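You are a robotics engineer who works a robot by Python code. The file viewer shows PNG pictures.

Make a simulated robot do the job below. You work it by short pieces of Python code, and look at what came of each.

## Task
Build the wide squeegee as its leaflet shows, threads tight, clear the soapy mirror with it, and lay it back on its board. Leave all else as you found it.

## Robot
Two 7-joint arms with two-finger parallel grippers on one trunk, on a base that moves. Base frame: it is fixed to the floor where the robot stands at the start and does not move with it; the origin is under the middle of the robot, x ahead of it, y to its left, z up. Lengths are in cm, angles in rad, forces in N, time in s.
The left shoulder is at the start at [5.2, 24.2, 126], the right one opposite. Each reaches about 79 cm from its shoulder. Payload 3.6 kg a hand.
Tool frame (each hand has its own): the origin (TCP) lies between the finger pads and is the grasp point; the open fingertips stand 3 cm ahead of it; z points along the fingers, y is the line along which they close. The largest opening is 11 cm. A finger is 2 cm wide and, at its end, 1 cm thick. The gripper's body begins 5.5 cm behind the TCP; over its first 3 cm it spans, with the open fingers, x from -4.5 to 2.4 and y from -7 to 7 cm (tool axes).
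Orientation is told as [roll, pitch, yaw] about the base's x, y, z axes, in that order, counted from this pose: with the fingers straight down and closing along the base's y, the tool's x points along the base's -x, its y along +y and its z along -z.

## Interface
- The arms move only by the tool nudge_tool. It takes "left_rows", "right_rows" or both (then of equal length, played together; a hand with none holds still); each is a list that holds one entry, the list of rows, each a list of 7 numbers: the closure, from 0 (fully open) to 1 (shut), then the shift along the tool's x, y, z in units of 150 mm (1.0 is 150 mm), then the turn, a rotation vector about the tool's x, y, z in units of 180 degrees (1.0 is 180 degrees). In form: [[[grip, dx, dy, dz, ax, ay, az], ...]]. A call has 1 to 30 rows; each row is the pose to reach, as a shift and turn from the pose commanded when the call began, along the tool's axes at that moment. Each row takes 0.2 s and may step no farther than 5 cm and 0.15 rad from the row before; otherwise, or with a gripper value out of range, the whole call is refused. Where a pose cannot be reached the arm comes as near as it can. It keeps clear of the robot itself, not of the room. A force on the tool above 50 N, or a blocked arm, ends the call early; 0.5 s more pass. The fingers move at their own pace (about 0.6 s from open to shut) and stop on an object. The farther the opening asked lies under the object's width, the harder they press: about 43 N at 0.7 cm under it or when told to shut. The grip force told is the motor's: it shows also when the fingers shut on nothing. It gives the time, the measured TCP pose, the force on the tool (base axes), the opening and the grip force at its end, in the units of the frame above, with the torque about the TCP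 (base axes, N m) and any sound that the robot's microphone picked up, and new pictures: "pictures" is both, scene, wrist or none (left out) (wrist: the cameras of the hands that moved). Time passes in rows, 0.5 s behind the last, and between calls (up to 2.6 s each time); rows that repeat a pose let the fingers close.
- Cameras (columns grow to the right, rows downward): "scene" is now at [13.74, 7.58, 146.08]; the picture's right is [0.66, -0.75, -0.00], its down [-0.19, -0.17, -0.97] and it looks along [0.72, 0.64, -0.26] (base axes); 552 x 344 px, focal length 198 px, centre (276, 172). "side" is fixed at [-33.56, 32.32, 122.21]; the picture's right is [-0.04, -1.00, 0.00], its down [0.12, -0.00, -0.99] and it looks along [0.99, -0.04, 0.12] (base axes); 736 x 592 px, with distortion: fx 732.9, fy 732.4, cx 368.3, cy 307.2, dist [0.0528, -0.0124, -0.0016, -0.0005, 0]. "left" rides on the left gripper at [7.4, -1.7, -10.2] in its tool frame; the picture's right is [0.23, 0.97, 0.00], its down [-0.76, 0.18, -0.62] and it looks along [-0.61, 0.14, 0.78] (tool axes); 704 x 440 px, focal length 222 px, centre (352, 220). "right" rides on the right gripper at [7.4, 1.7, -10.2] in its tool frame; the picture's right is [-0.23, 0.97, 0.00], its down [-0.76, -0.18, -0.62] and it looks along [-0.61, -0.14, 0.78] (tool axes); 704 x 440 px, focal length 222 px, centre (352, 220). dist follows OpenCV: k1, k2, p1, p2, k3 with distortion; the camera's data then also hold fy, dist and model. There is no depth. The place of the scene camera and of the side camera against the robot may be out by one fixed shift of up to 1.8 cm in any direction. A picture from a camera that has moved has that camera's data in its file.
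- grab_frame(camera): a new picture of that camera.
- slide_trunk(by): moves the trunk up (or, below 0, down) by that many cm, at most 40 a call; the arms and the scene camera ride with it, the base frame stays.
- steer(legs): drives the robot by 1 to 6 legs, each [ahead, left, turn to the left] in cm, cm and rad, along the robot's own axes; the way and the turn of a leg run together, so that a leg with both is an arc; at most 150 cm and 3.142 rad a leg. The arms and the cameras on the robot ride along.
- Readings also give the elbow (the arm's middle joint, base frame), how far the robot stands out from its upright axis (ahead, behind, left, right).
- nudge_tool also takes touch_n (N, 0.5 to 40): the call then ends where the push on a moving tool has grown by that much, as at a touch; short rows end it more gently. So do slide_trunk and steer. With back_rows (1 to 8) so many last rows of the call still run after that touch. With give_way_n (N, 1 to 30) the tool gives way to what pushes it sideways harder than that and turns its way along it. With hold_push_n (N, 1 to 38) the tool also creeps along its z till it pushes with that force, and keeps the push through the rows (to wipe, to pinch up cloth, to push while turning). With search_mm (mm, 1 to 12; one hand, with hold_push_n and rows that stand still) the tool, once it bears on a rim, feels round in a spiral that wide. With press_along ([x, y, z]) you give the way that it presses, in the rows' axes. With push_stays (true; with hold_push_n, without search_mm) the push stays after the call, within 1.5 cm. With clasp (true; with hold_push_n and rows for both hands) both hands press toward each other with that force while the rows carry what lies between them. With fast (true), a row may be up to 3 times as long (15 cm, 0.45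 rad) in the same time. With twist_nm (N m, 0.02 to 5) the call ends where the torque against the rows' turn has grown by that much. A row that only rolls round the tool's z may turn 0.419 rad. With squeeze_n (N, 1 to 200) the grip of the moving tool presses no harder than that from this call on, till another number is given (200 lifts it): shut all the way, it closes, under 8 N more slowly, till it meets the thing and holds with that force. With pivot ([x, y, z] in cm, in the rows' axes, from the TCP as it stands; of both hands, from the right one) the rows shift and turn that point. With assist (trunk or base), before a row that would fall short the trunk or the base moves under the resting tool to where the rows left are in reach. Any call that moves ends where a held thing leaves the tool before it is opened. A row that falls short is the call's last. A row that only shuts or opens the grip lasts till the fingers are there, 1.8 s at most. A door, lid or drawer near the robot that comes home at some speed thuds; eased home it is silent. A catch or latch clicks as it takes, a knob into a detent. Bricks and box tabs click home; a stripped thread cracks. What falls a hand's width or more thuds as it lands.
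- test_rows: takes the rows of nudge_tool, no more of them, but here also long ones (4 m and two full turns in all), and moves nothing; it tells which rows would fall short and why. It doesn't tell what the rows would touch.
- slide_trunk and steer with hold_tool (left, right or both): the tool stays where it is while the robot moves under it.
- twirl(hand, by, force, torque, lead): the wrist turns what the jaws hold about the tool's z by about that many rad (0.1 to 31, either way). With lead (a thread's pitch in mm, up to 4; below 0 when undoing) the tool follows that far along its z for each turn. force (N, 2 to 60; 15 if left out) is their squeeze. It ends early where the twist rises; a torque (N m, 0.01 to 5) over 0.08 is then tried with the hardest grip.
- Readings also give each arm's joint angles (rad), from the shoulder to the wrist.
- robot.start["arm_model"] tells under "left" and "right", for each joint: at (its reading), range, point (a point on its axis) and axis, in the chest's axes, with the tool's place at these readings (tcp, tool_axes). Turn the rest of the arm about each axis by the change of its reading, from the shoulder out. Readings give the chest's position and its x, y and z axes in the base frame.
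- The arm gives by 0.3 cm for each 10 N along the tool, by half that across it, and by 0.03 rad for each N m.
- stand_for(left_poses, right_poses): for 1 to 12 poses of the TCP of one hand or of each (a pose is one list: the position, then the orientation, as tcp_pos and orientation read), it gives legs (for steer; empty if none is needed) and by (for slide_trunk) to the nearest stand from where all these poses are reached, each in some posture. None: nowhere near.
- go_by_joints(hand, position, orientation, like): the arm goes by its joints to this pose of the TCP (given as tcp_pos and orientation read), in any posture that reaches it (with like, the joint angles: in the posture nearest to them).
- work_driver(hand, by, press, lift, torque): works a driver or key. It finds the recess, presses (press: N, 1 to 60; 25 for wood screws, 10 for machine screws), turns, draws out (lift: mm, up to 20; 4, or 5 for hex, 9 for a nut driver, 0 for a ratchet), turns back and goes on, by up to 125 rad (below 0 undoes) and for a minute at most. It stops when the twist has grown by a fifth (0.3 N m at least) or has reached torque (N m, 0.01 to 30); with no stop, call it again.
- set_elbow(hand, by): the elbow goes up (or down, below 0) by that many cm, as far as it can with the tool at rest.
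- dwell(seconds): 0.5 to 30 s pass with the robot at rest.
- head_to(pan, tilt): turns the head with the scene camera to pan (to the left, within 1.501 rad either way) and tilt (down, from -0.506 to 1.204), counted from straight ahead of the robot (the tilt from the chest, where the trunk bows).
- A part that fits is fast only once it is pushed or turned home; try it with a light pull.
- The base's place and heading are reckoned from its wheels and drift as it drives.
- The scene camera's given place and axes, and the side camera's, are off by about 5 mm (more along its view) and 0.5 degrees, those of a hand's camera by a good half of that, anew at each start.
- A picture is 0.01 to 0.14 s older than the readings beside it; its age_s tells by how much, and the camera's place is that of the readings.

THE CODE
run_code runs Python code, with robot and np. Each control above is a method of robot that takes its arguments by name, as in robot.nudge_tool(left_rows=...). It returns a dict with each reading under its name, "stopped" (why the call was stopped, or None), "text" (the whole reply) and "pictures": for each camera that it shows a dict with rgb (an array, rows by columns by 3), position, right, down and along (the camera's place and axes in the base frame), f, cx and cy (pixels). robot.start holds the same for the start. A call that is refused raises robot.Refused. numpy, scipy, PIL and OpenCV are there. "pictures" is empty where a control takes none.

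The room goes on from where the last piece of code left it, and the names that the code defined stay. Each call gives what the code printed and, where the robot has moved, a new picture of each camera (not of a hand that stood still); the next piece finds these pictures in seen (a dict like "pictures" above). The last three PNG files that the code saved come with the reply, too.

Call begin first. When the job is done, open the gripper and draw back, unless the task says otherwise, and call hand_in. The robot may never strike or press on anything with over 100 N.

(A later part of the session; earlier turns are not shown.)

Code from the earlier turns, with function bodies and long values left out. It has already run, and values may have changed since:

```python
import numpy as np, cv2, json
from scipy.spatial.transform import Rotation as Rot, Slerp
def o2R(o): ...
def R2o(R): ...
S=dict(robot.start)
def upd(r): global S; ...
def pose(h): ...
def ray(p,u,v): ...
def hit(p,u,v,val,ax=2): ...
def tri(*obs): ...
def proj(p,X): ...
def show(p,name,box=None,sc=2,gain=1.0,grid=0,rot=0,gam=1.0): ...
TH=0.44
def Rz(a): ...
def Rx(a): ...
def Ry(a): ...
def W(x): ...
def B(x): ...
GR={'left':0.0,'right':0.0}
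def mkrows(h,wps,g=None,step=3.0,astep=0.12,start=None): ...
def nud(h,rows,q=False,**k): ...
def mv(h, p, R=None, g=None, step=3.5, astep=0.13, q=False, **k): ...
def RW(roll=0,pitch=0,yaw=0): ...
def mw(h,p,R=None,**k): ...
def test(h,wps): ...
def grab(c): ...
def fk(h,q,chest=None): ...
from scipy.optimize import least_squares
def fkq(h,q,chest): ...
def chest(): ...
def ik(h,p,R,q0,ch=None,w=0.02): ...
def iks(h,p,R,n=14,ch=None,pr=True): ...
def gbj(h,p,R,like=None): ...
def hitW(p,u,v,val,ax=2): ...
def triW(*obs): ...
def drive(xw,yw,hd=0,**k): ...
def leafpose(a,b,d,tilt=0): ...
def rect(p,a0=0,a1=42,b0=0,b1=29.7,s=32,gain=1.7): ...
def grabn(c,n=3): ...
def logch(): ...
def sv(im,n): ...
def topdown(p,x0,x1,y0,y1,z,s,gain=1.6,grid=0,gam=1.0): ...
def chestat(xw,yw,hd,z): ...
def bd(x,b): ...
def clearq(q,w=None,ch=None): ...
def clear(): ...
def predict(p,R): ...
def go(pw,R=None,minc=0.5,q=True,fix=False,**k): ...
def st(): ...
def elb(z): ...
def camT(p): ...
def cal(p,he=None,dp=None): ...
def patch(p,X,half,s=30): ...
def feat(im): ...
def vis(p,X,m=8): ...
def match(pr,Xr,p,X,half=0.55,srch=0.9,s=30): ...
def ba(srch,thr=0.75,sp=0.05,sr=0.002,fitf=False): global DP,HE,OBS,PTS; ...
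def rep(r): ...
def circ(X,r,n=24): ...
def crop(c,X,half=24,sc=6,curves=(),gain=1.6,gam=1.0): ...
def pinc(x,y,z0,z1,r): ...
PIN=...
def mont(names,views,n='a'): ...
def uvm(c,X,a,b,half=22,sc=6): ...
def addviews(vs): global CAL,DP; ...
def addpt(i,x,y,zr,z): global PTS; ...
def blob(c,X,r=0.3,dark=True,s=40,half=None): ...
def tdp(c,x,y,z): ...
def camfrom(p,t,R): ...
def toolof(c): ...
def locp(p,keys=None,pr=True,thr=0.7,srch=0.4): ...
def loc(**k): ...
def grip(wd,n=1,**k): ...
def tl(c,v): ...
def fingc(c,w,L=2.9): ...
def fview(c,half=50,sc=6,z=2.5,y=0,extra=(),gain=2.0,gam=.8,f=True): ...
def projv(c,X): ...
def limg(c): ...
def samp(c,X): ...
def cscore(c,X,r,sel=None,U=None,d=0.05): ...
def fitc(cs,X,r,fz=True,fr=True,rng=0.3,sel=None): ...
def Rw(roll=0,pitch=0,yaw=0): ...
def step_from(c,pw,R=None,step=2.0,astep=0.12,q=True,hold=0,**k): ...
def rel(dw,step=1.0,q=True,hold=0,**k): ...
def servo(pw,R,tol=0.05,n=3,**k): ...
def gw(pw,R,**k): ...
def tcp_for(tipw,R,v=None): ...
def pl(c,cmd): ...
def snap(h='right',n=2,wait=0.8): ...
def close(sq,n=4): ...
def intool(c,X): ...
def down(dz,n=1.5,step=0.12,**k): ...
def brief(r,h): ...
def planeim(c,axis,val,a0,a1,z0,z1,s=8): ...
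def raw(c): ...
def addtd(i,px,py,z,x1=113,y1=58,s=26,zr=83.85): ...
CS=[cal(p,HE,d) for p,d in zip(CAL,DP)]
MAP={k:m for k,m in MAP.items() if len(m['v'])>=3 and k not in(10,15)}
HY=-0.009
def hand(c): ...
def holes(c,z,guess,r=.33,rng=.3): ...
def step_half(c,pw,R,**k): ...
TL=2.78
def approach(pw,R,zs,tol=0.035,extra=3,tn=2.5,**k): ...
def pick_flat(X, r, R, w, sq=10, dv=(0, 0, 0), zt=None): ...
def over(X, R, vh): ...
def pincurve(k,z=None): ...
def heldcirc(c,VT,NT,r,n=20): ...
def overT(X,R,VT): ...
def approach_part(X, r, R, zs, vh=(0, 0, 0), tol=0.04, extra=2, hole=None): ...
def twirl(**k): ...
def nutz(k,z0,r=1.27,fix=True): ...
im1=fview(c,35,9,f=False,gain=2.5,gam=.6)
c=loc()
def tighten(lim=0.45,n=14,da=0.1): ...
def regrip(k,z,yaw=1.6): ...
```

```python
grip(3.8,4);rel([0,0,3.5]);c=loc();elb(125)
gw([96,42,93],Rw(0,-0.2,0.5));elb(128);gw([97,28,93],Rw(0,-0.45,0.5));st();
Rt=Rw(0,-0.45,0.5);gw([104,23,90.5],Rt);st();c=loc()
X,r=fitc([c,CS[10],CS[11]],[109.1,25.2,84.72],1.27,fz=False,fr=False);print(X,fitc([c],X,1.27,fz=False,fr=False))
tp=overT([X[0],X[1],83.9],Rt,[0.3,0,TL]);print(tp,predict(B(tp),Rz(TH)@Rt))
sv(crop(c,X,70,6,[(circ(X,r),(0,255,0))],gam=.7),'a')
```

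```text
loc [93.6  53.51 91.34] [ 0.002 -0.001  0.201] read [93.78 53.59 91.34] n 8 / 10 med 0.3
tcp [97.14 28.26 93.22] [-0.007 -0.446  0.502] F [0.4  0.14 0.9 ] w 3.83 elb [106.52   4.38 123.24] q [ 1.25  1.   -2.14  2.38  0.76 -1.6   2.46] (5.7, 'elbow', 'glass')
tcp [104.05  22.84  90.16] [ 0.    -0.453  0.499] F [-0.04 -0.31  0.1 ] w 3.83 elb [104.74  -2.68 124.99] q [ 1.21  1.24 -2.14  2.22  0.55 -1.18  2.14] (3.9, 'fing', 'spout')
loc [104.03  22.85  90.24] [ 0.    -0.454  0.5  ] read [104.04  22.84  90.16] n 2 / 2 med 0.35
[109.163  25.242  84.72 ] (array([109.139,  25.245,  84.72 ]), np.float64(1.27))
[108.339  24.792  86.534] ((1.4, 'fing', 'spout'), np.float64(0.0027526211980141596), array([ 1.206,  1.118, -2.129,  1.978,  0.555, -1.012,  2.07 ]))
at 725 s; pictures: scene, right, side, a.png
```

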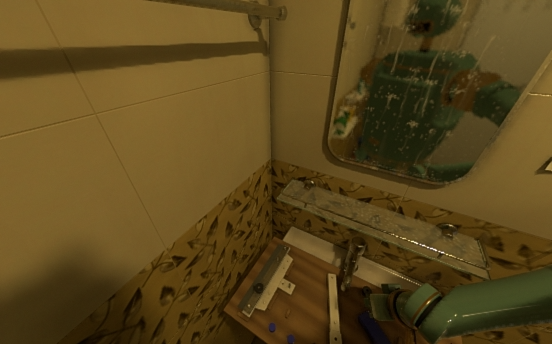

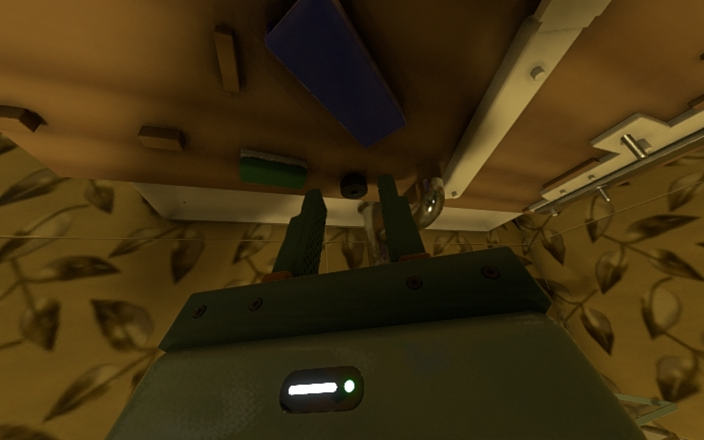

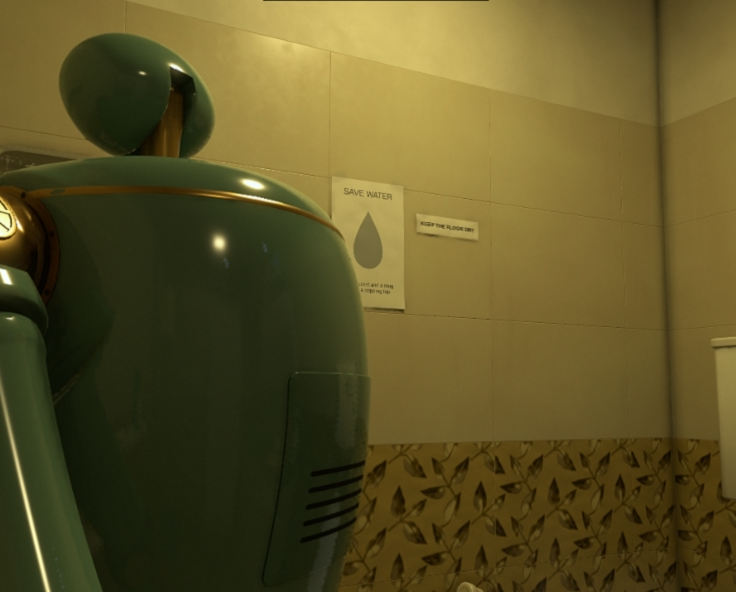

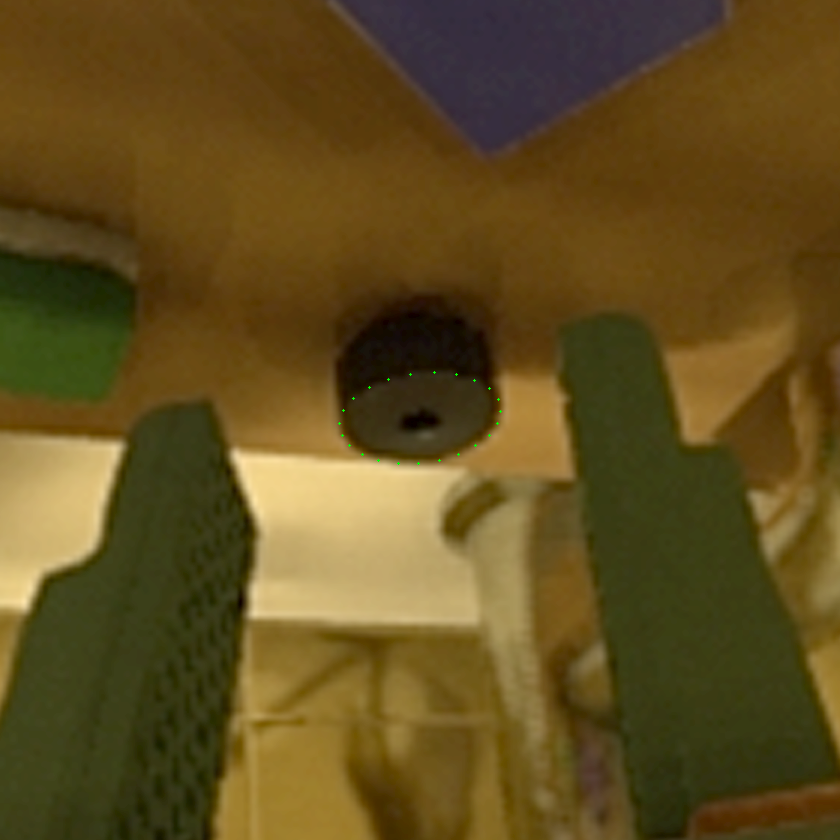

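```python
grip(3.5,4);tp=overT([109.15,25.24,83.75],Rt,[0.3,0,TL])
gw(tp+[-.6,-.3,2.3],Rt,touch_n=4);c=loc();X,r=fitc([c],X,1.27,fz=False,fr=False);print(X);tp=overT([X[0],X[1],83.75],Rt,[0.3,0,TL])
r=step_from(c,tp+[0,0,1.2],Rt,step=.4,touch_n=3);r=down(1.2,3,step=.3,q=False)
close(12);c=loc();st();zt=c['tw'][2];rel([0,0,1.0],step=.3);im1=fview(loc(),45,7)
gw([103,22.5,90.5],Rt);gw([98,30,91],Rt)
tp=overT([101,41,83.75],Rt,[0.3,0,TL]);gw(tp+[0,0,4],Rt);gw(tp+[0,0,.6],Rt);down(1.0,2.5,q=False);grip(3.6,4);rel([0,0,3.5])
R=Rw(0,0,np.pi/2);gw([101,41,90],R);elb(126);c=loc();X,r=fitc([c],[101,41,84.72],1.27,fz=False,fr=False,rng=.5);print(X)
sv(np.hstack([im1,crop(c,X,45,7,[(circ(X,r),(0,255,0))],gam=.7)]),'a')
```

```text
loc [107.56  24.58  88.91] [ 0.    -0.454  0.5  ] read [107.59  24.47  88.89] n 2 / 5 med 0.8
[109.223  25.228  84.72 ]
right W [108.68  24.76  86.21] ori [ 0.001 -0.443  0.498] F [-0.24 -0.99  0.4 ] M [-0.01  0.04 -0.04] w 3.54 elb [105.   1. 124.] []
closed w 2.29 ff 9.5 F [ 0.02 -0.89 -0.4 ] None
loc [108.55  24.73  86.3 ] [-0.001 -0.443  0.5  ] read [108.55  24.77  86.25] n 1 / 3 med 3.2
tcp [108.55  24.77  86.25] [-0.001 -0.443  0.499] F [-1.35  0.42  0.2 ] w 2.29 elb [105.39   0.51 123.72] q [ 1.18  1.12 -2.1   1.96  0.57 -1.    2.04] (1.5, 'fore', 'glass')
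loc [108.55  24.81  87.32] [ 0.001 -0.442  0.5  ] read [108.51  24.74  87.25] n 1 / 4 med 1.6
right W [99.98 40.84 86.18] ori [ 0.008 -0.45   0.502] F [0.71 0.33 1.1 ] M [-0.03 -0.03 -0.02] w 2.29 elb [105.  15. 118.] ["stopped in row 9 (right hand): the force on the tool changed by as much as was asked; the commanded pose now lies on the row's line, as far along as the tool got"]
loc [100.89  41.4   90.11] [0.    0.001 1.57 ] read [101.11  41.39  90.08] n 5 / 6 med 0.6499999999999999
[100.631  41.26   84.72 ]
at 748 s; pictures: scene, right, side, a.png
```

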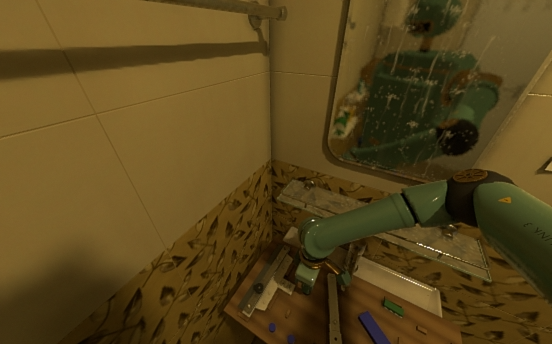

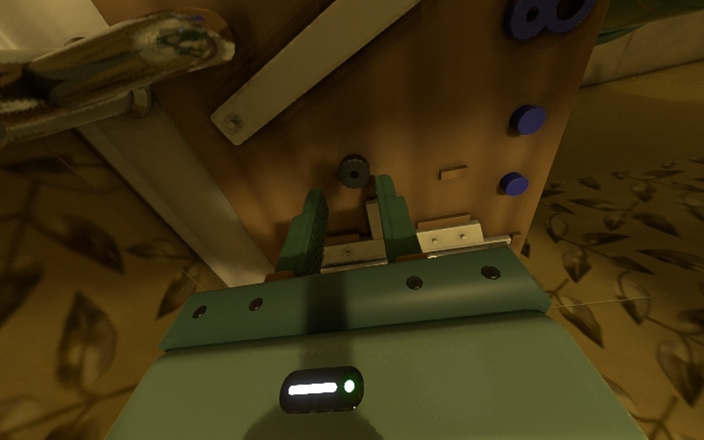

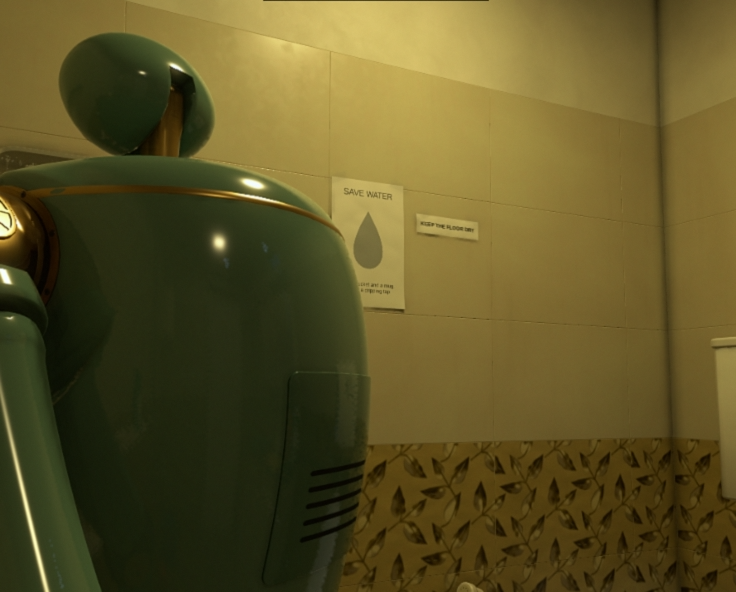

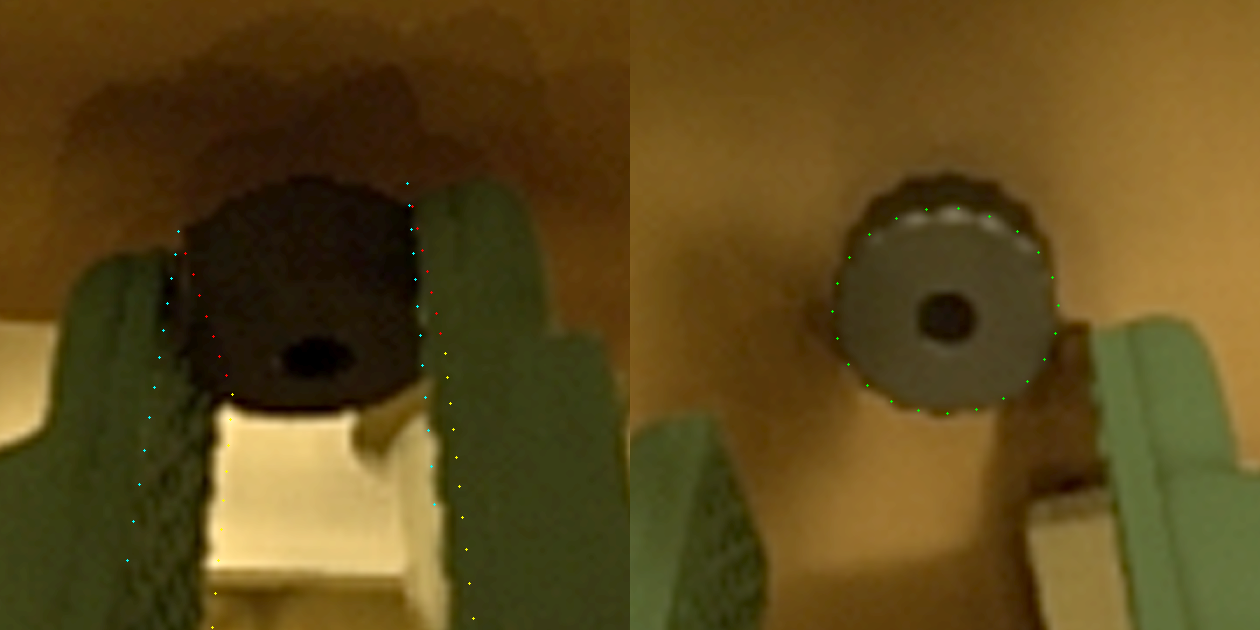

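```python
NUT2=X.copy()
HEADK=[0,1,2,3,7,9,39,40,41,42,45,46]
def getobs(p,srch=0.5,thr=0.7):
    t1,R1=toolof(cal(p));t0=(t1+p['tcp'])/2;Rm=Rot.from_matrix([R1,p['R']]).mean().as_matrix();c=camfrom(p,t0,Rm);obs=[]
    for k,m in MAP.items():
        if not vis(c,m['X'],5) or np.linalg.norm(B(m['X'])-c['position'])>33: continue
        vs=sorted(m['v'],key=lambda v:np.linalg.norm(v[0]['position']-c['position']))[:3];best=(None,0)
        for cr,uv in vs:
            o,d=ray(cr,*uv);o=Rz(-TH)@o;d=Rz(-TH)@d;Xr=o+d*(m['X'][2]-o[2])/d[2]
            u,sc=match(cr,Xr,c,m['X'],srch=srch)
            if sc>best[1]: best=(u,sc)
        if best[1]>thr: obs.append((k,best[0]))
    return t0,Rm,obs
HC=np.array([98.93,53.43,0])
def hmove(X,h): return HC+Rz(h[2])@(np.array(X)-HC)+[h[0],h[1],0]
def rehead(ps,apply=True):
    global HC,HY
    D=[getobs(p) for p in ps]
    def f(x):
        out=[]
        for i,(p,(t0,Rm,obs)) in enumerate(zip(ps,D)):
            y=x[3+6*i:9+6*i];cc=camfrom(p,t0+y[:3],Rot.from_rotvec(y[3:]).as_matrix()@Rm)
            e=np.array([proj(cc,B(hmove(MAP[k]['X'],x[:3]) if k in HEADK else MAP[k]['X']))-u for k,u in obs]).reshape(-1,2)/0.3
            nr=np.linalg.norm(e,axis=1,keepdims=True)+1e-9;e=e*np.sqrt(4*np.log1p(nr**2/4))/nr
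            out+=[e.ravel(),y[:3]/.06,y[3:]/.0015]
        return np.concatenate(out)
    s=least_squares(f,np.zeros(3+6*len(ps)),x_scale=[.1,.1,.005]+([.1]*3+[.002]*3)*len(ps));h=s.x[:3];print('head moved',h.round(4),[len(d[2]) for d in D],s.x[3:].reshape(-1,6)[:,:3].round(2).tolist())
    if apply:
        for k in HEADK:
            if k in MAP: MAP[k]['X']=hmove(MAP[k]['X'],h)
        for k in PIN: PIN[k][:2]=list(hmove(PIN[k][:2]+[0],h)[:2])
        HC=HC+[h[0],h[1],0];HY+=h[2]
for k,X in (('g1',[91.5,50.64]),('g2',[94.29,50.63]),('g3',[103.47,50.52]),('g4',[106.27,50.49])): PIN[k]=X+[83.87,84.2,.2]
ps=[]
for p_,R_ in (([98,49,91.5],Rw(0,0,1.57)),([97,48,91.5],Rw(0,0,0.7)),([101,51,91],Rw(0,0,0.1))):
    gw(p_,R_);ps.append(snap())
rehead(ps);cs=[locp(p) for p in ps];print(PIN)
sv(np.vstack([np.hstack([crop(c,PIN[k][:2]+[PIN[k][3]],20,6,[pincurve(k)],gam=.8) for k in('sf','sk','pk','g2','g3','pf')]) for c in cs]),'a')
```

```text
head moved [ 0.128 -0.025 -0.013] [11, 11, 14] [[-0.15, -0.11, -0.05], [-0.15, -0.14, 0.01], [-0.09, -0.09, -0.03]]
loc [97.72 48.65 91.42] [0.    0.001 1.57 ] read [97.9  48.7  91.44] n 11 / 11 med 0.2
loc [96.9  48.03 91.52] [-0.002  0.002  0.701] read [97.07 48.14 91.52] n 9 / 11 med 0.3
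loc [100.91  50.94  90.98] [0.    0.    0.106] read [101.    50.94  91.05] n 13 / 14 med 0.35
{'pn': [np.float64(88.46069071274417), np.float64(53.6631475629614), 83.85, 85.35, 0.24], 'sn': [np.float64(93.57934136702536), np.float64(53.52634303296822), 83.85, 86.2, 0.25], 'sf': [np.float64(104.54723296897136), np.float64(53.293204001567005), 83.85, 86.2, 0.25], 'pf': [np.float64(109.62588702888577), np.float64(53.15692142852579), 83.85, 85.35, 0.24], 'sk': [np.float64(98.84323640072584), np.float64(46.12702488369369), 83.85, np.float64(86.26), 0.25], 'pk': [np.float64(98.90272441428687), np.float64(48.38644099770248), 83.85, np.float64(85.05), 0.25], 'g1': [np.float64(91.5924484480557), np.float64(50.71203023433545), 83.87, 84.2, 0.2], 'g2': [np.float64(94.38208041590023), np.float64(50.66562458834431), 83.87, 84.2, 0.2], 'g3': [np.float64(103.55986344145708), np.float64(50.435844833360065), 83.87, 84.2, 0.2], 'g4': [np.float64(106.35923357941732), np.float64(50.36931040094754), 83.87, 84.2, 0.2]}
at 755 s; pictures: scene, right, side, a.png
```

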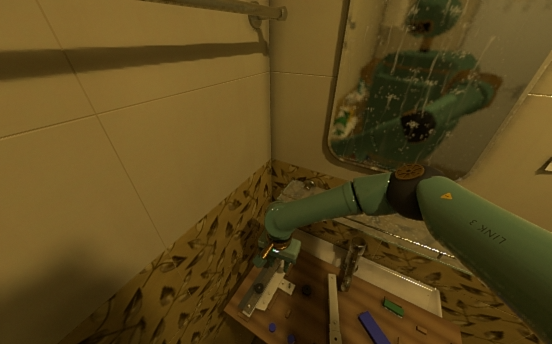

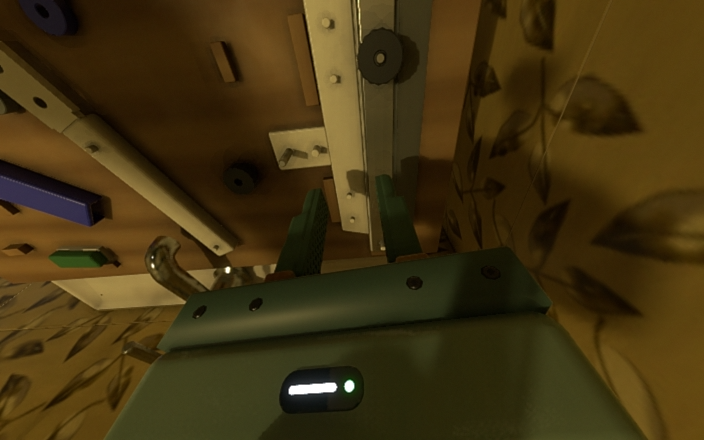

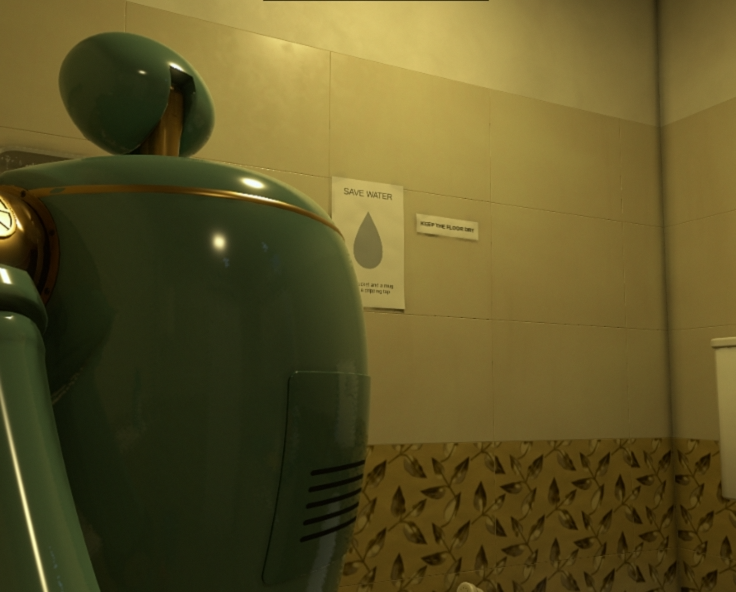

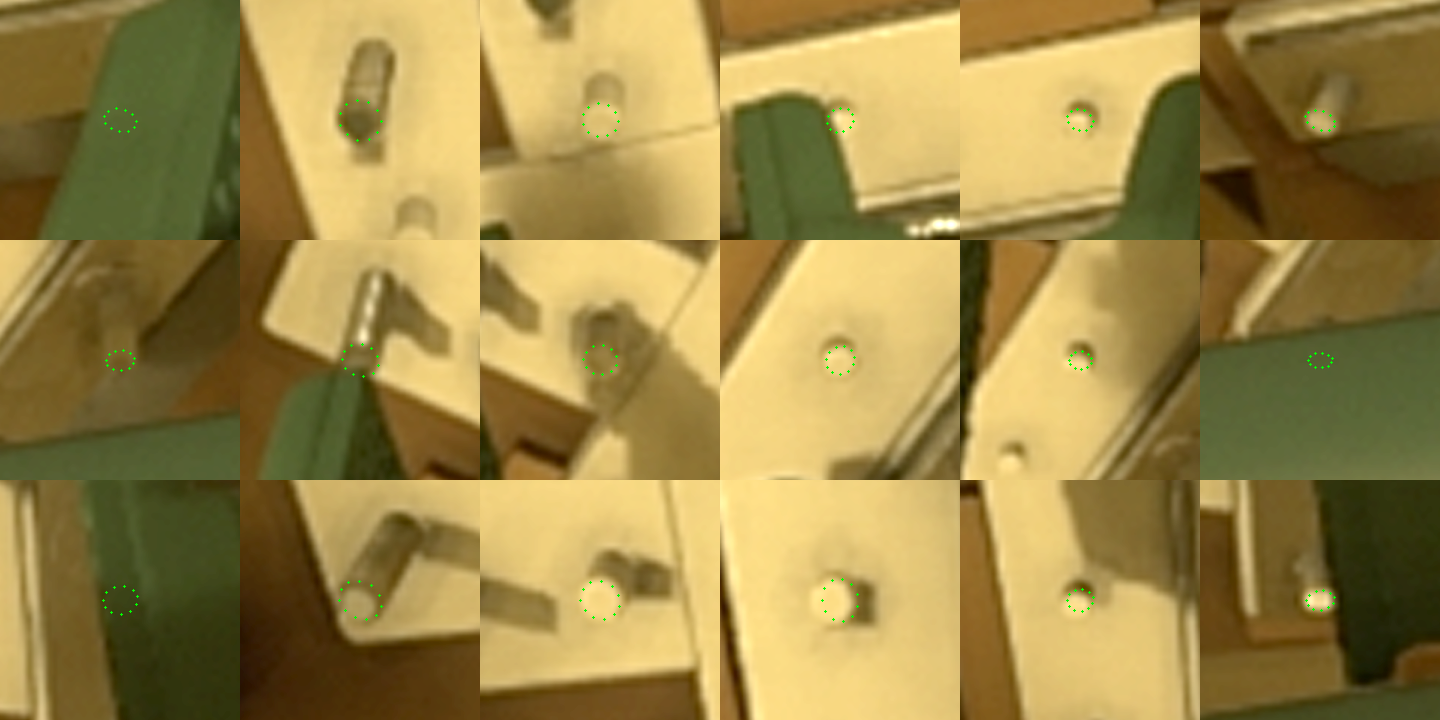

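```python
OFF=np.array([-0.13,-0.11,-0.02])
def snap(h='right',n=2,wait=0.8):
    if wait: upd(robot.dwell(seconds=wait))
    p=grabn(h,n);p['tcp'],p['R']=pose(h);p['tcp']=p['tcp']+OFF;p['position']=p['position']+OFF
    p['w']=S[h+'_gripper_width'];p['q']=list(S[h+'_joint angles']);p['F']=W(S[h+'_force']);return p
R=Rw(0,0,np.pi/2);gw([100.8,41.3,90],R)
c,X=approach_part(NUT2,1.28,R,[88,87,86.5],hole=.33,vh=(0,0,0))
close(15);c=loc();zs=84.72-c['tw'][2];rel([0,0,1.5],step=.4);c2=loc(pr=False)
h=hand(c2);Xo,ro=fitc([h],[0,0,zs],1.27,fz=False,fr=False);Xi,ri=fitc([h],Xo,.33,fz=False,rng=.12);print(Xo,Xi,ri,c2['w'])
im1=crop(h,Xo,40,8,[(circ(Xo,ro),(0,255,0)),(circ(Xi,ri,12),(0,255,255))],gain=2,gam=.7)
gw([99,44,92],R);gw([98,53,92],R);upd(robot.set_elbow(hand='right',by=float(113-S['right_elbow'][2])));st()
tp=over(PIN['sf'][:2]+[86.2],R,[Xi[0],0,zs-1.57]);print(tp,predict(B(tp+[0,0,2]),Rz(TH)@R),predict(B(tp-[0,0,1.5]),Rz(TH)@R))
sv(im1,'a')
```

```text
z 90.14 err [ 0.114 -0.071] X [100.63  41.2   84.72] F [ 0.73 -0.56 -0.3 ]
 z 87.95 err [ 0.043 -0.055] X [100.6   41.2   84.72] F [-0.58 -0.06  0.1 ]
 z 87.04 err [-0.053 -0.009] X [100.6   41.16  84.72] F [-0.29 -0.86 -0.4 ]
 z 86.5 err [-0.056  0.031] X [100.6   41.15  84.72] F [ 0.05 -0.13  0.6 ]
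 z 86.44 err [ 0.053 -0.031] X [100.6   41.14  84.72] F [ 0.09 -0.04 -0.3 ]
 z 86.42 err [-0.05 -0.13] X [100.62  41.17  84.72] F [-0.34 -0.95  0.4 ]
closed w 2.41 ff 12.8 F [ 0.06 -0.8  -0.8 ] None
loc [100.67  41.27  86.43] [-0.003 -0.     1.571] read [100.7   41.32  86.49] n 1 / 1 med 0.2
[-0.085 -0.016 -1.707] [-0.047  0.015 -1.707] 0.3270201300827634 2.41
tcp [97.8  52.6  92.06] [ 0.006 -0.005  1.57 ] F [ 0.18 -0.09 -0.7 ] w 2.41 elb [ 99.93  24.06 113.59] q [ 0.96  0.28 -1.26  1.37  1.52 -1.85  0.74] (3.8, 'elbow', 'glass')
[104.547  53.34   89.477] ((0.7, 'wrist', 'glass'), np.float64(0.004124863256527558), array([ 1.011,  0.253, -1.207,  1.115,  1.508, -1.766,  0.478])) ((0.7, 'fore', 'glass'), np.float64(0.006498289243047939), array([ 0.981,  0.21 , -1.23 ,  0.996,  1.441, -1.647,  0.381]))
at 775 s; pictures: scene, right, side, a.png
```

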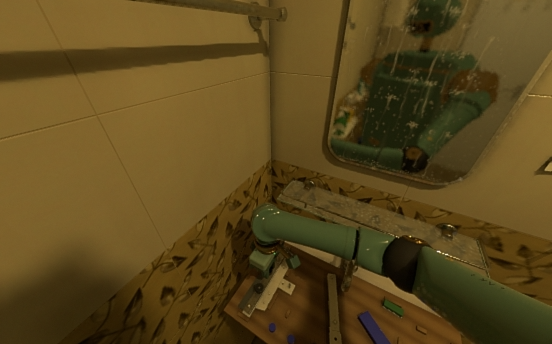

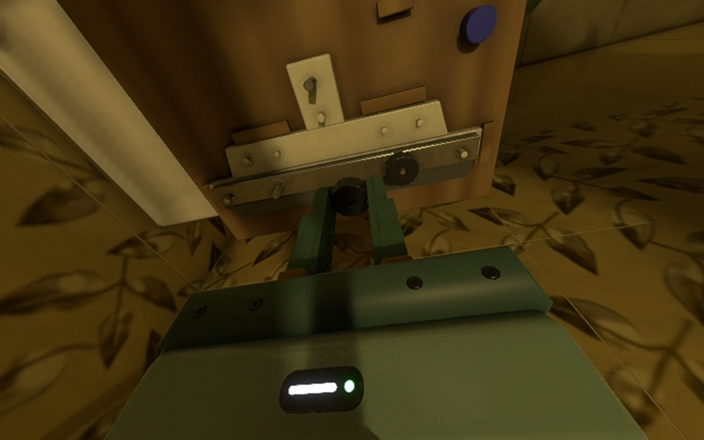

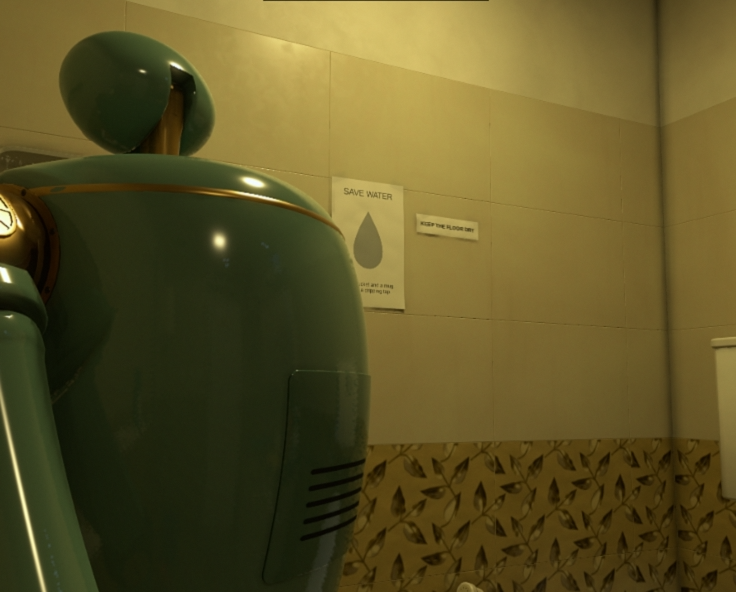

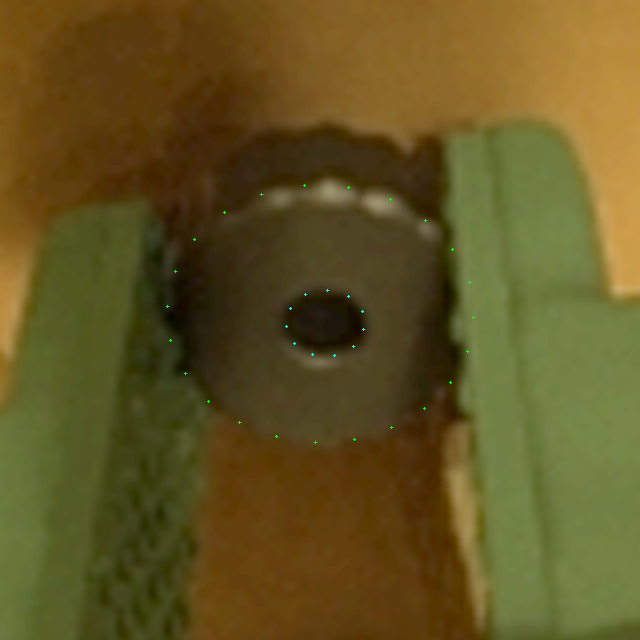

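```python
r=gw(tp+[-1.5,0,2.2],R,touch_n=4,step=1);r=gw(tp+[0,0,2.0],R,touch_n=3,step=.3);st()
c=approach(tp[:2],R,[tp[2]+1.2,tp[2]+.6,tp[2]+.25],tol=.05,extra=2)
r=step_half(c,tp-[0,0,.3],R,step=.08,touch_n=3,q=False)
r=nud('right',[[1,0,0,0,0,0,0]]*10,hold_push_n=3.5);c=loc();print(c['F'],c['w']);st()
sv(fview(c,45,8,f=False,extra=[pincurve('sf')],gain=2.5,gam=.6),'a')
```

```text
tcp [104.61  53.49  91.48] [-0.001  0.     1.568] F [-0.14  0.18 -0.4 ] w 2.41 elb [100.2   24.97 115.19] q [ 1.01  0.25 -1.2   1.11  1.51 -1.77  0.48] (0.6, 'wrist', 'glass')
 z 90.78 err [0.052 0.019] [ 0.001  0.001 -0.003] n 8 F [-0.63  0.3   0.4 ]
 z 90.01 err [0.002 0.008] [ 0.     0.001 -0.002] n 8 F [-0.36  0.17  0.2 ]
 z 89.61 err [-0.057 -0.041] [ 0.002  0.001 -0.002] n 6 F [0.15 1.03 1.  ]
 z 89.67 err [-0.035  0.053] [0.    0.001 0.006] n 6 F [ 0.78 -0.7   0.3 ]
 z 89.78 err [-0.014 -0.059] [-0.     0.001 -0.002] n 5 F [ 0.02 -0.67  0.4 ]
right W [104.57  53.41  89.19] ori [-0.002 -0.001  1.57 ] F [0.39 0.59 0.1 ] M [-0.01 -0.    0.  ] w 2.41 elb [ 99.  25. 115.] []
right W [104.73  53.33  88.48] ori [ 0.    -0.001  1.57 ] F [-1.18  0.55  2.8 ] M [ 0.01  0.04 -0.01] w 2.41 elb [ 99.  26. 114.] []
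loc [104.48  53.28  88.48] [0.    0.    1.573] read [104.58  53.28  88.46] n 4 / 11 med 1.0
[-1.09  0.51  3.2 ] 2.41
tcp [104.74  53.33  88.48] [ 0.    -0.001  1.57 ] F [-1.09  0.51  3.2 ] w 2.41 elb [ 99.34  25.67 114.08] q [ 0.98  0.22 -1.21  1.02  1.44 -1.68  0.39] (0.6, 'fore', 'glass')
at 792 s; pictures: scene, right, side, a.png
```

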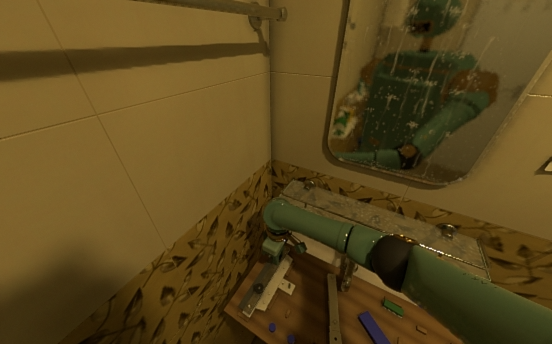

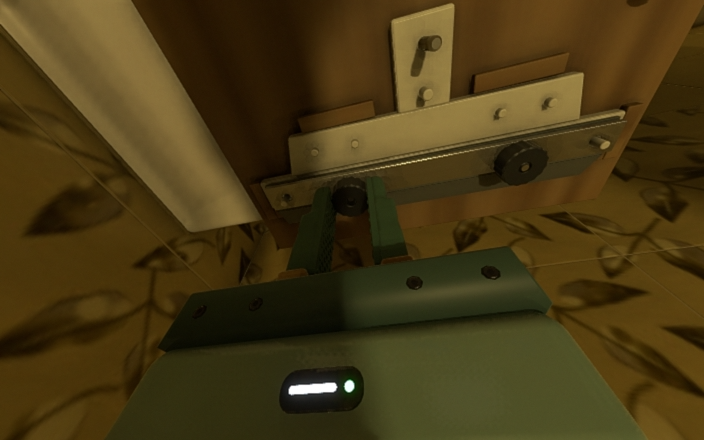

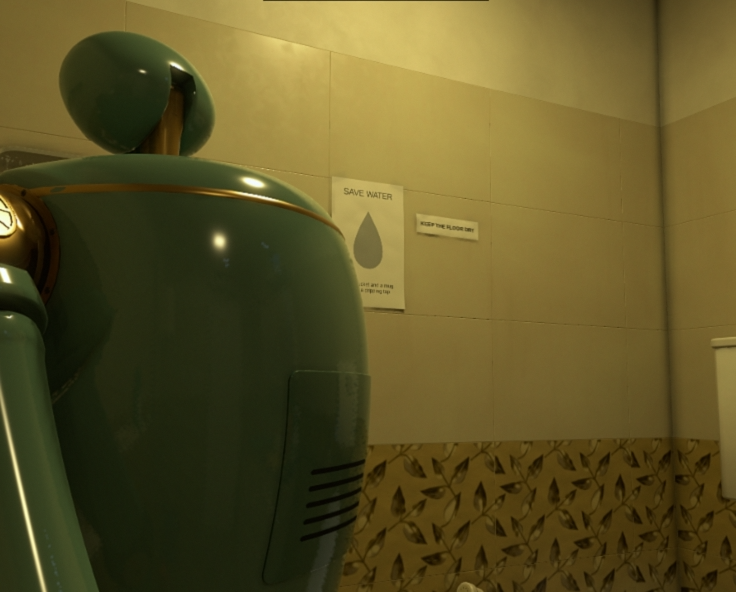

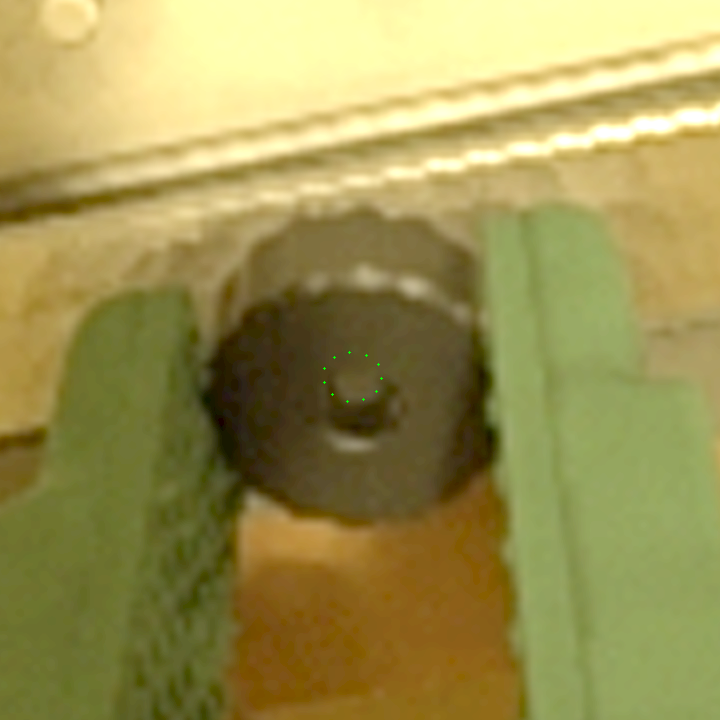

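```python
def stroke(ang=2.2,sq=15,wopen=3.6,lead=0.095,tw=0.33):
    n=int(np.ceil(ang/0.25));dz=lead*ang/2/np.pi
    upd(robot.nudge_tool(right_rows=[[[1,0,0,0,0,0,0]]*3],squeeze_n=sq));y0=R2o(pose('right')[1])[2]
    r=upd(robot.nudge_tool(right_rows=[[[1,0,0,dz*i/n/15,0,0,ang*i/n/np.pi] for i in range(1,n+1)]],twist_nm=tw))
    a=(y0-R2o(pose('right')[1])[2]+1)%(2*np.pi)-1;print(' turned %.2f'%a,'Mz',r['right_moment'][2],'F',W(r['right_force']),'w',r['right_gripper_width'],(r['stopped'] or '')[:70])
    GR['right']=1;grip(wopen,3);return a,r['stopped']
def back(k,ztop,yaw=1.7,r=1.27,dz=1.72):
    # turn the open hand back, then centre on the nut
    p,Rc=pose('right');y=R2o(Rz(-TH)@Rc)[2];d=(yaw-y+1)%(2*np.pi)-1;n=max(1,int(np.ceil(abs(d)/.35)));g=GR['right']
    nud('right',[[g,0,0,0,0,0,-d*i/n/np.pi] for i in range(1,n+1)],q=True)
    c=loc(pr=False);X,_=fitc([c],PIN[k][:2]+[ztop],r,fz=False,fr=False,rng=.18)
    zf=max((cscore(c,np.array(PIN[k][:2]+[z]),r),z) for z in np.arange(ztop-.4,ztop+.3,.02))[1]
    e=np.array(PIN[k][:2]+[ztop+dz])-c['tw'];print('  nut',X.round(2),'zfit %.2f'%zf,'err',e.round(2),'elb',W(S['right_elbow']).round(0),clear())
    if np.linalg.norm(e)>.07: step_half(c,c['tw']+e,Rw(0,0,yaw),hold=1)
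    return c
zt=86.72;TOT=0
for i in range(5):
    a,s_=stroke(2.1);TOT+=a;zt-=.095*a/6.28;c=back('sf',zt)
    if s_: break
print(TOT);sv(fview(c,45,8,f=False,extra=[pincurve('sf')],gain=2.5,gam=.6),'a')
```

```text
turned 2.11 Mz 0.06 F [-0.2   0.98  4.3 ] w 2.41 
  nut [104.52  53.24  86.69] zfit 86.59 err [0.16 0.05 0.1 ] elb [ 99.  26. 114.] (0.6, 'fore', 'glass')
 turned 2.10 Mz 0.04 F [-1.72  0.81  0.1 ] w 2.26 
  nut [104.49  53.26  86.66] zfit 86.58 err [-0.04 -0.03 -0.12] elb [ 99.  26. 114.] (0.3, 'fore', 'glass')
 turned 2.10 Mz 0.04 F [0.27 1.75 0.5 ] w 2.43 
  nut [104.51  53.25  86.62] zfit 86.50 err [ 0.02  0.07 -0.04] elb [ 99.  25. 114.] (0.2, 'fore', 'glass')
 turned 2.10 Mz 0.0 F [-0.72  0.34  0.  ] w 2.43 
  nut [104.5   53.3   86.59] zfit 86.53 err [ 0.02 -0.02  0.01] elb [ 99.  26. 114.] (0.6, 'fore', 'glass')
 turned 2.10 Mz 0.05 F [-0.26 -0.32  3.4 ] w 2.27 
  nut [104.52  53.24  86.56] zfit 86.46 err [0.15 0.12 0.1 ] elb [ 99.  26. 114.] (0.5, 'wrist', 'glass')
10.512
at 832 s; pictures: scene, right, side, a.png
```

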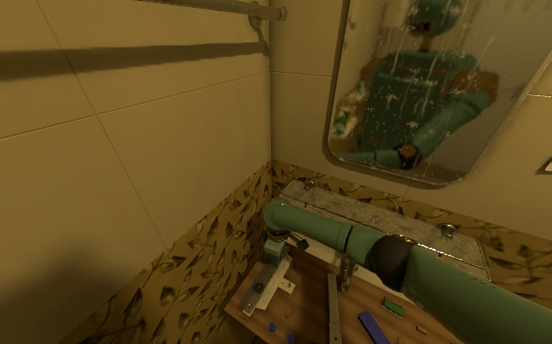

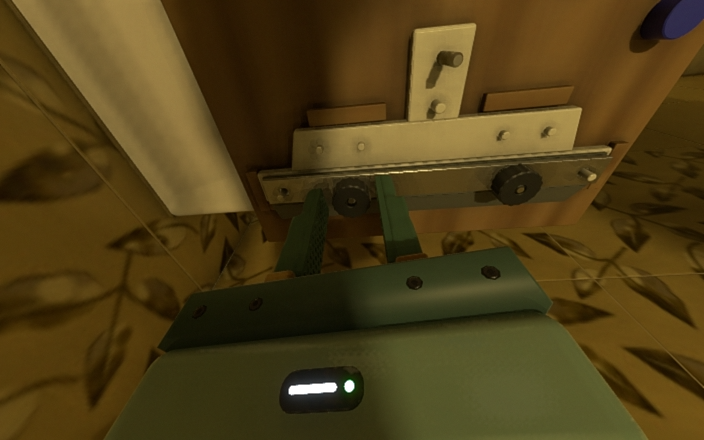

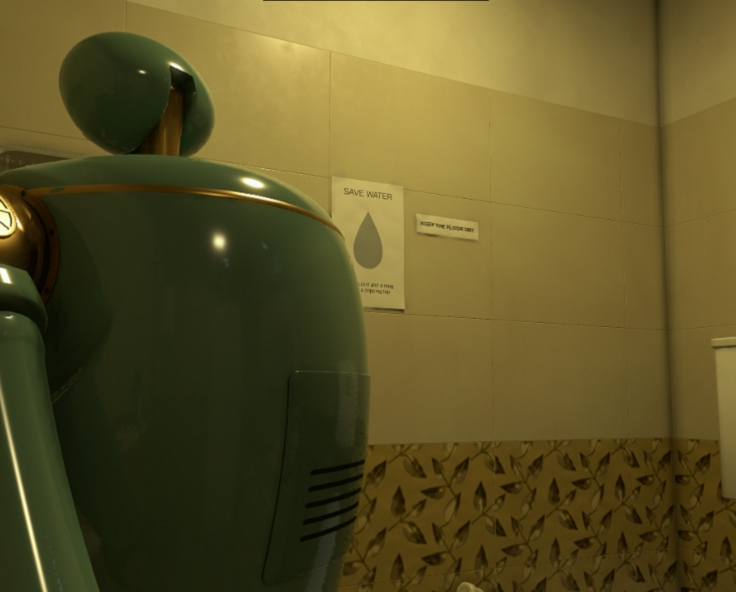

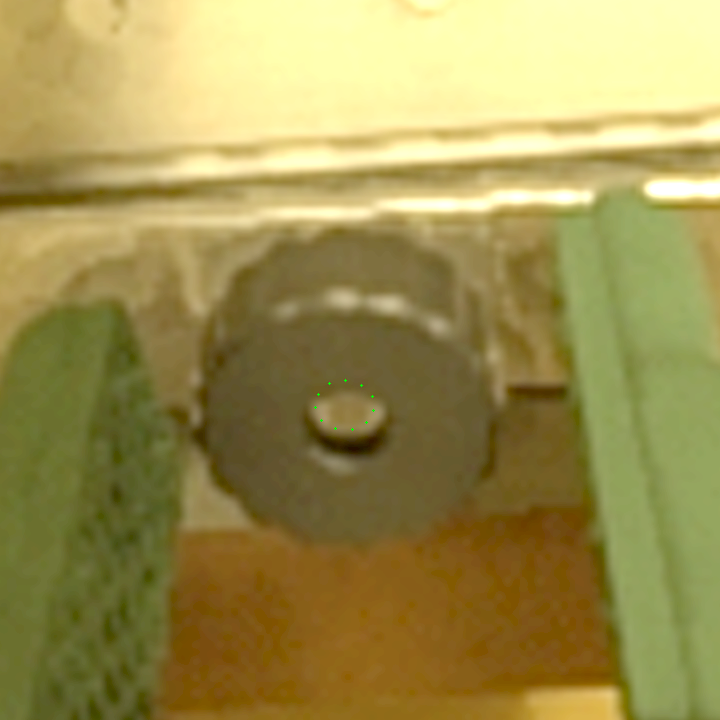

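```python
for i in range(9):
    a,s_=stroke(2.1,sq=20);TOT+=a;zt-=.095*a/6.28;c=back('sf',zt)
    if s_: break
print(TOT);sv(fview(c,45,8,f=False,extra=[pincurve('sf')],gain=2.5,gam=.6),'a')
```

```text
turned 2.10 Mz -0.05 F [-0.2  -1.12  1.2 ] w 2.39 
  nut [104.53  53.26  86.53] zfit 86.47 err [-0.07 -0.11  0.11] elb [ 99.  26. 114.] (0.3, 'fore', 'glass')
 turned 2.10 Mz 0.04 F [-1.39  0.1  -1.  ] w 2.41 
  nut [104.56  53.22  86.5 ] zfit 86.40 err [ 0.14 -0.02 -0.2 ] elb [ 99.  26. 114.] (0.3, 'fore', 'glass')
 turned 2.10 Mz 0.03 F [-0.89 -0.24  3.4 ] w 2.26 
  nut [104.53  53.22  86.47] zfit 86.37 err [ 0.04 -0.04  0.13] elb [ 99.  26. 114.] (0.2, 'fore', 'glass')
 turned 2.10 Mz 0.04 F [-1.77  1.17  0.9 ] w 2.37 
  nut [104.44  53.35  86.43] zfit 86.49 err [-0.45 -0.03  0.03] elb [ 99.  26. 114.] (0.2, 'fore', 'glass')
 turned 2.10 Mz 0.02 F [ 2.59 -1.77 -0.6 ] w 2.4 
  nut [104.51  53.23  86.4 ] zfit 86.28 err [ 0.19 -0.03 -0.04] elb [ 99.  26. 114.] (0.7, 'fore', 'glass')
 turned 2.10 Mz 0.03 F [ 0.34  0.72 -0.4 ] w 2.26 
  nut [104.54  53.2   86.37] zfit 86.23 err [ 0.03  0.07 -0.09] elb [ 99.  26. 114.] (0.4, 'fore', 'glass')
 turned 2.10 Mz 0.17 F [-0.94 -1.77  0.6 ] w 2.38 
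  nut [104.52  53.25  86.34] zfit 86.26 err [ 0.02 -0.01  0.06] elb [ 99.  26. 114.] (0.4, 'fore', 'glass')
 turned 1.64 Mz -0.14 F [-0.27  0.13  0.3 ] w 2.23 stopped in row 8 (right hand): the torque grew by the amount asked; th
  nut [104.5   53.26  86.31] zfit 86.23 err [ 0.09 -0.12  0.05] elb [ 99.  26. 114.] (0.5, 'fore', 'glass')
26.850999999999996
at 898 s; pictures: scene, side, a.png
```

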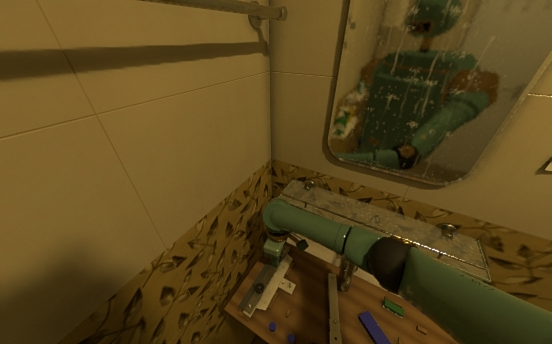

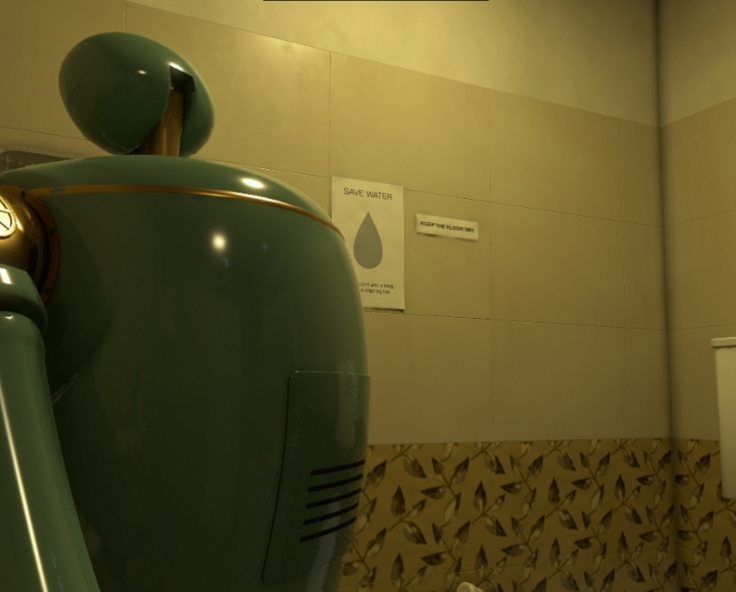

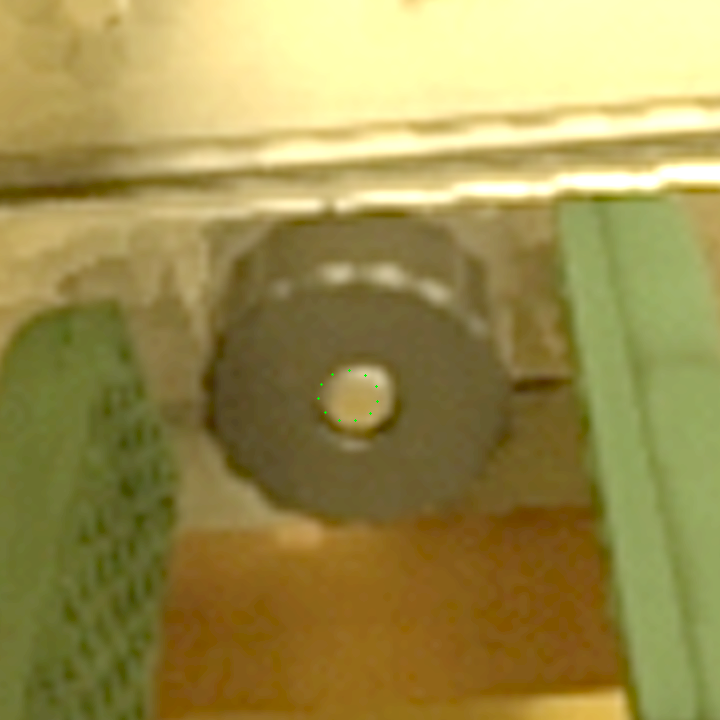

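```python
tighten(0.48,16,0.05);grip(3.8,4);rel([0,0,3.3]);gw([100,51,91.5],Rw(0,0,1.0));elb(124)
ps=[]
for p_,R_ in (([98,49,91.5],Rw(0,0,1.57)),([96,48,91.5],Rw(0,0,0.7)),([99,51,91.5],Rw(0,0,0.0))):
    gw(p_,R_);ps.append(snap())
rehead(ps);cs=[locp(p) for p in ps]
sv(np.vstack([np.hstack([crop(c,PIN[k][:2]+[PIN[k][3]],20,6,[pincurve(k)],gam=.8) for k in('pn','sn','sf','sk','pk','pf')]) for c in cs]),'a')
```

```text
closed w 2.24 ff 43.1 F [-0.68  0.43  0.2 ] None
m0 -0.01 [(0.04, 0.08), (0.09, 0.1), (0.14, 0.14), (0.19, 0.19), (0.24, 0.14), (0.29, 0.17), (0.34, 0.16), (0.39, 0.15), (0.44, 0.19), (0.49, 0.15), (0.54, 0.19), (0.59, 0.18), (0.64, 0.21), (0.69, 0.2), (0.74, 0.16), (0.79, 0.18)] F [-0.49  0.12  1.6 ]
head moved [ 0.122 -0.039 -0.007] [13, 11, 19] [[-0.17, -0.08, -0.0], [-0.13, -0.01, -0.02], [-0.09, -0.07, -0.05]]
loc [97.46 48.98 91.55] [0.001 0.001 1.57 ] read [97.57 49.05 91.43] n 9 / 13 med 0.4
loc [95.84 48.01 91.72] [-0.002  0.     0.7  ] read [95.84 47.97 91.66] n 7 / 11 med 0.4
loc [98.61 50.88 91.54] [0.002 0.004 0.008] read [98.71 50.9  91.56] n 14 / 18 med 0.4
at 933 s; pictures: scene, right, side, a.png
```

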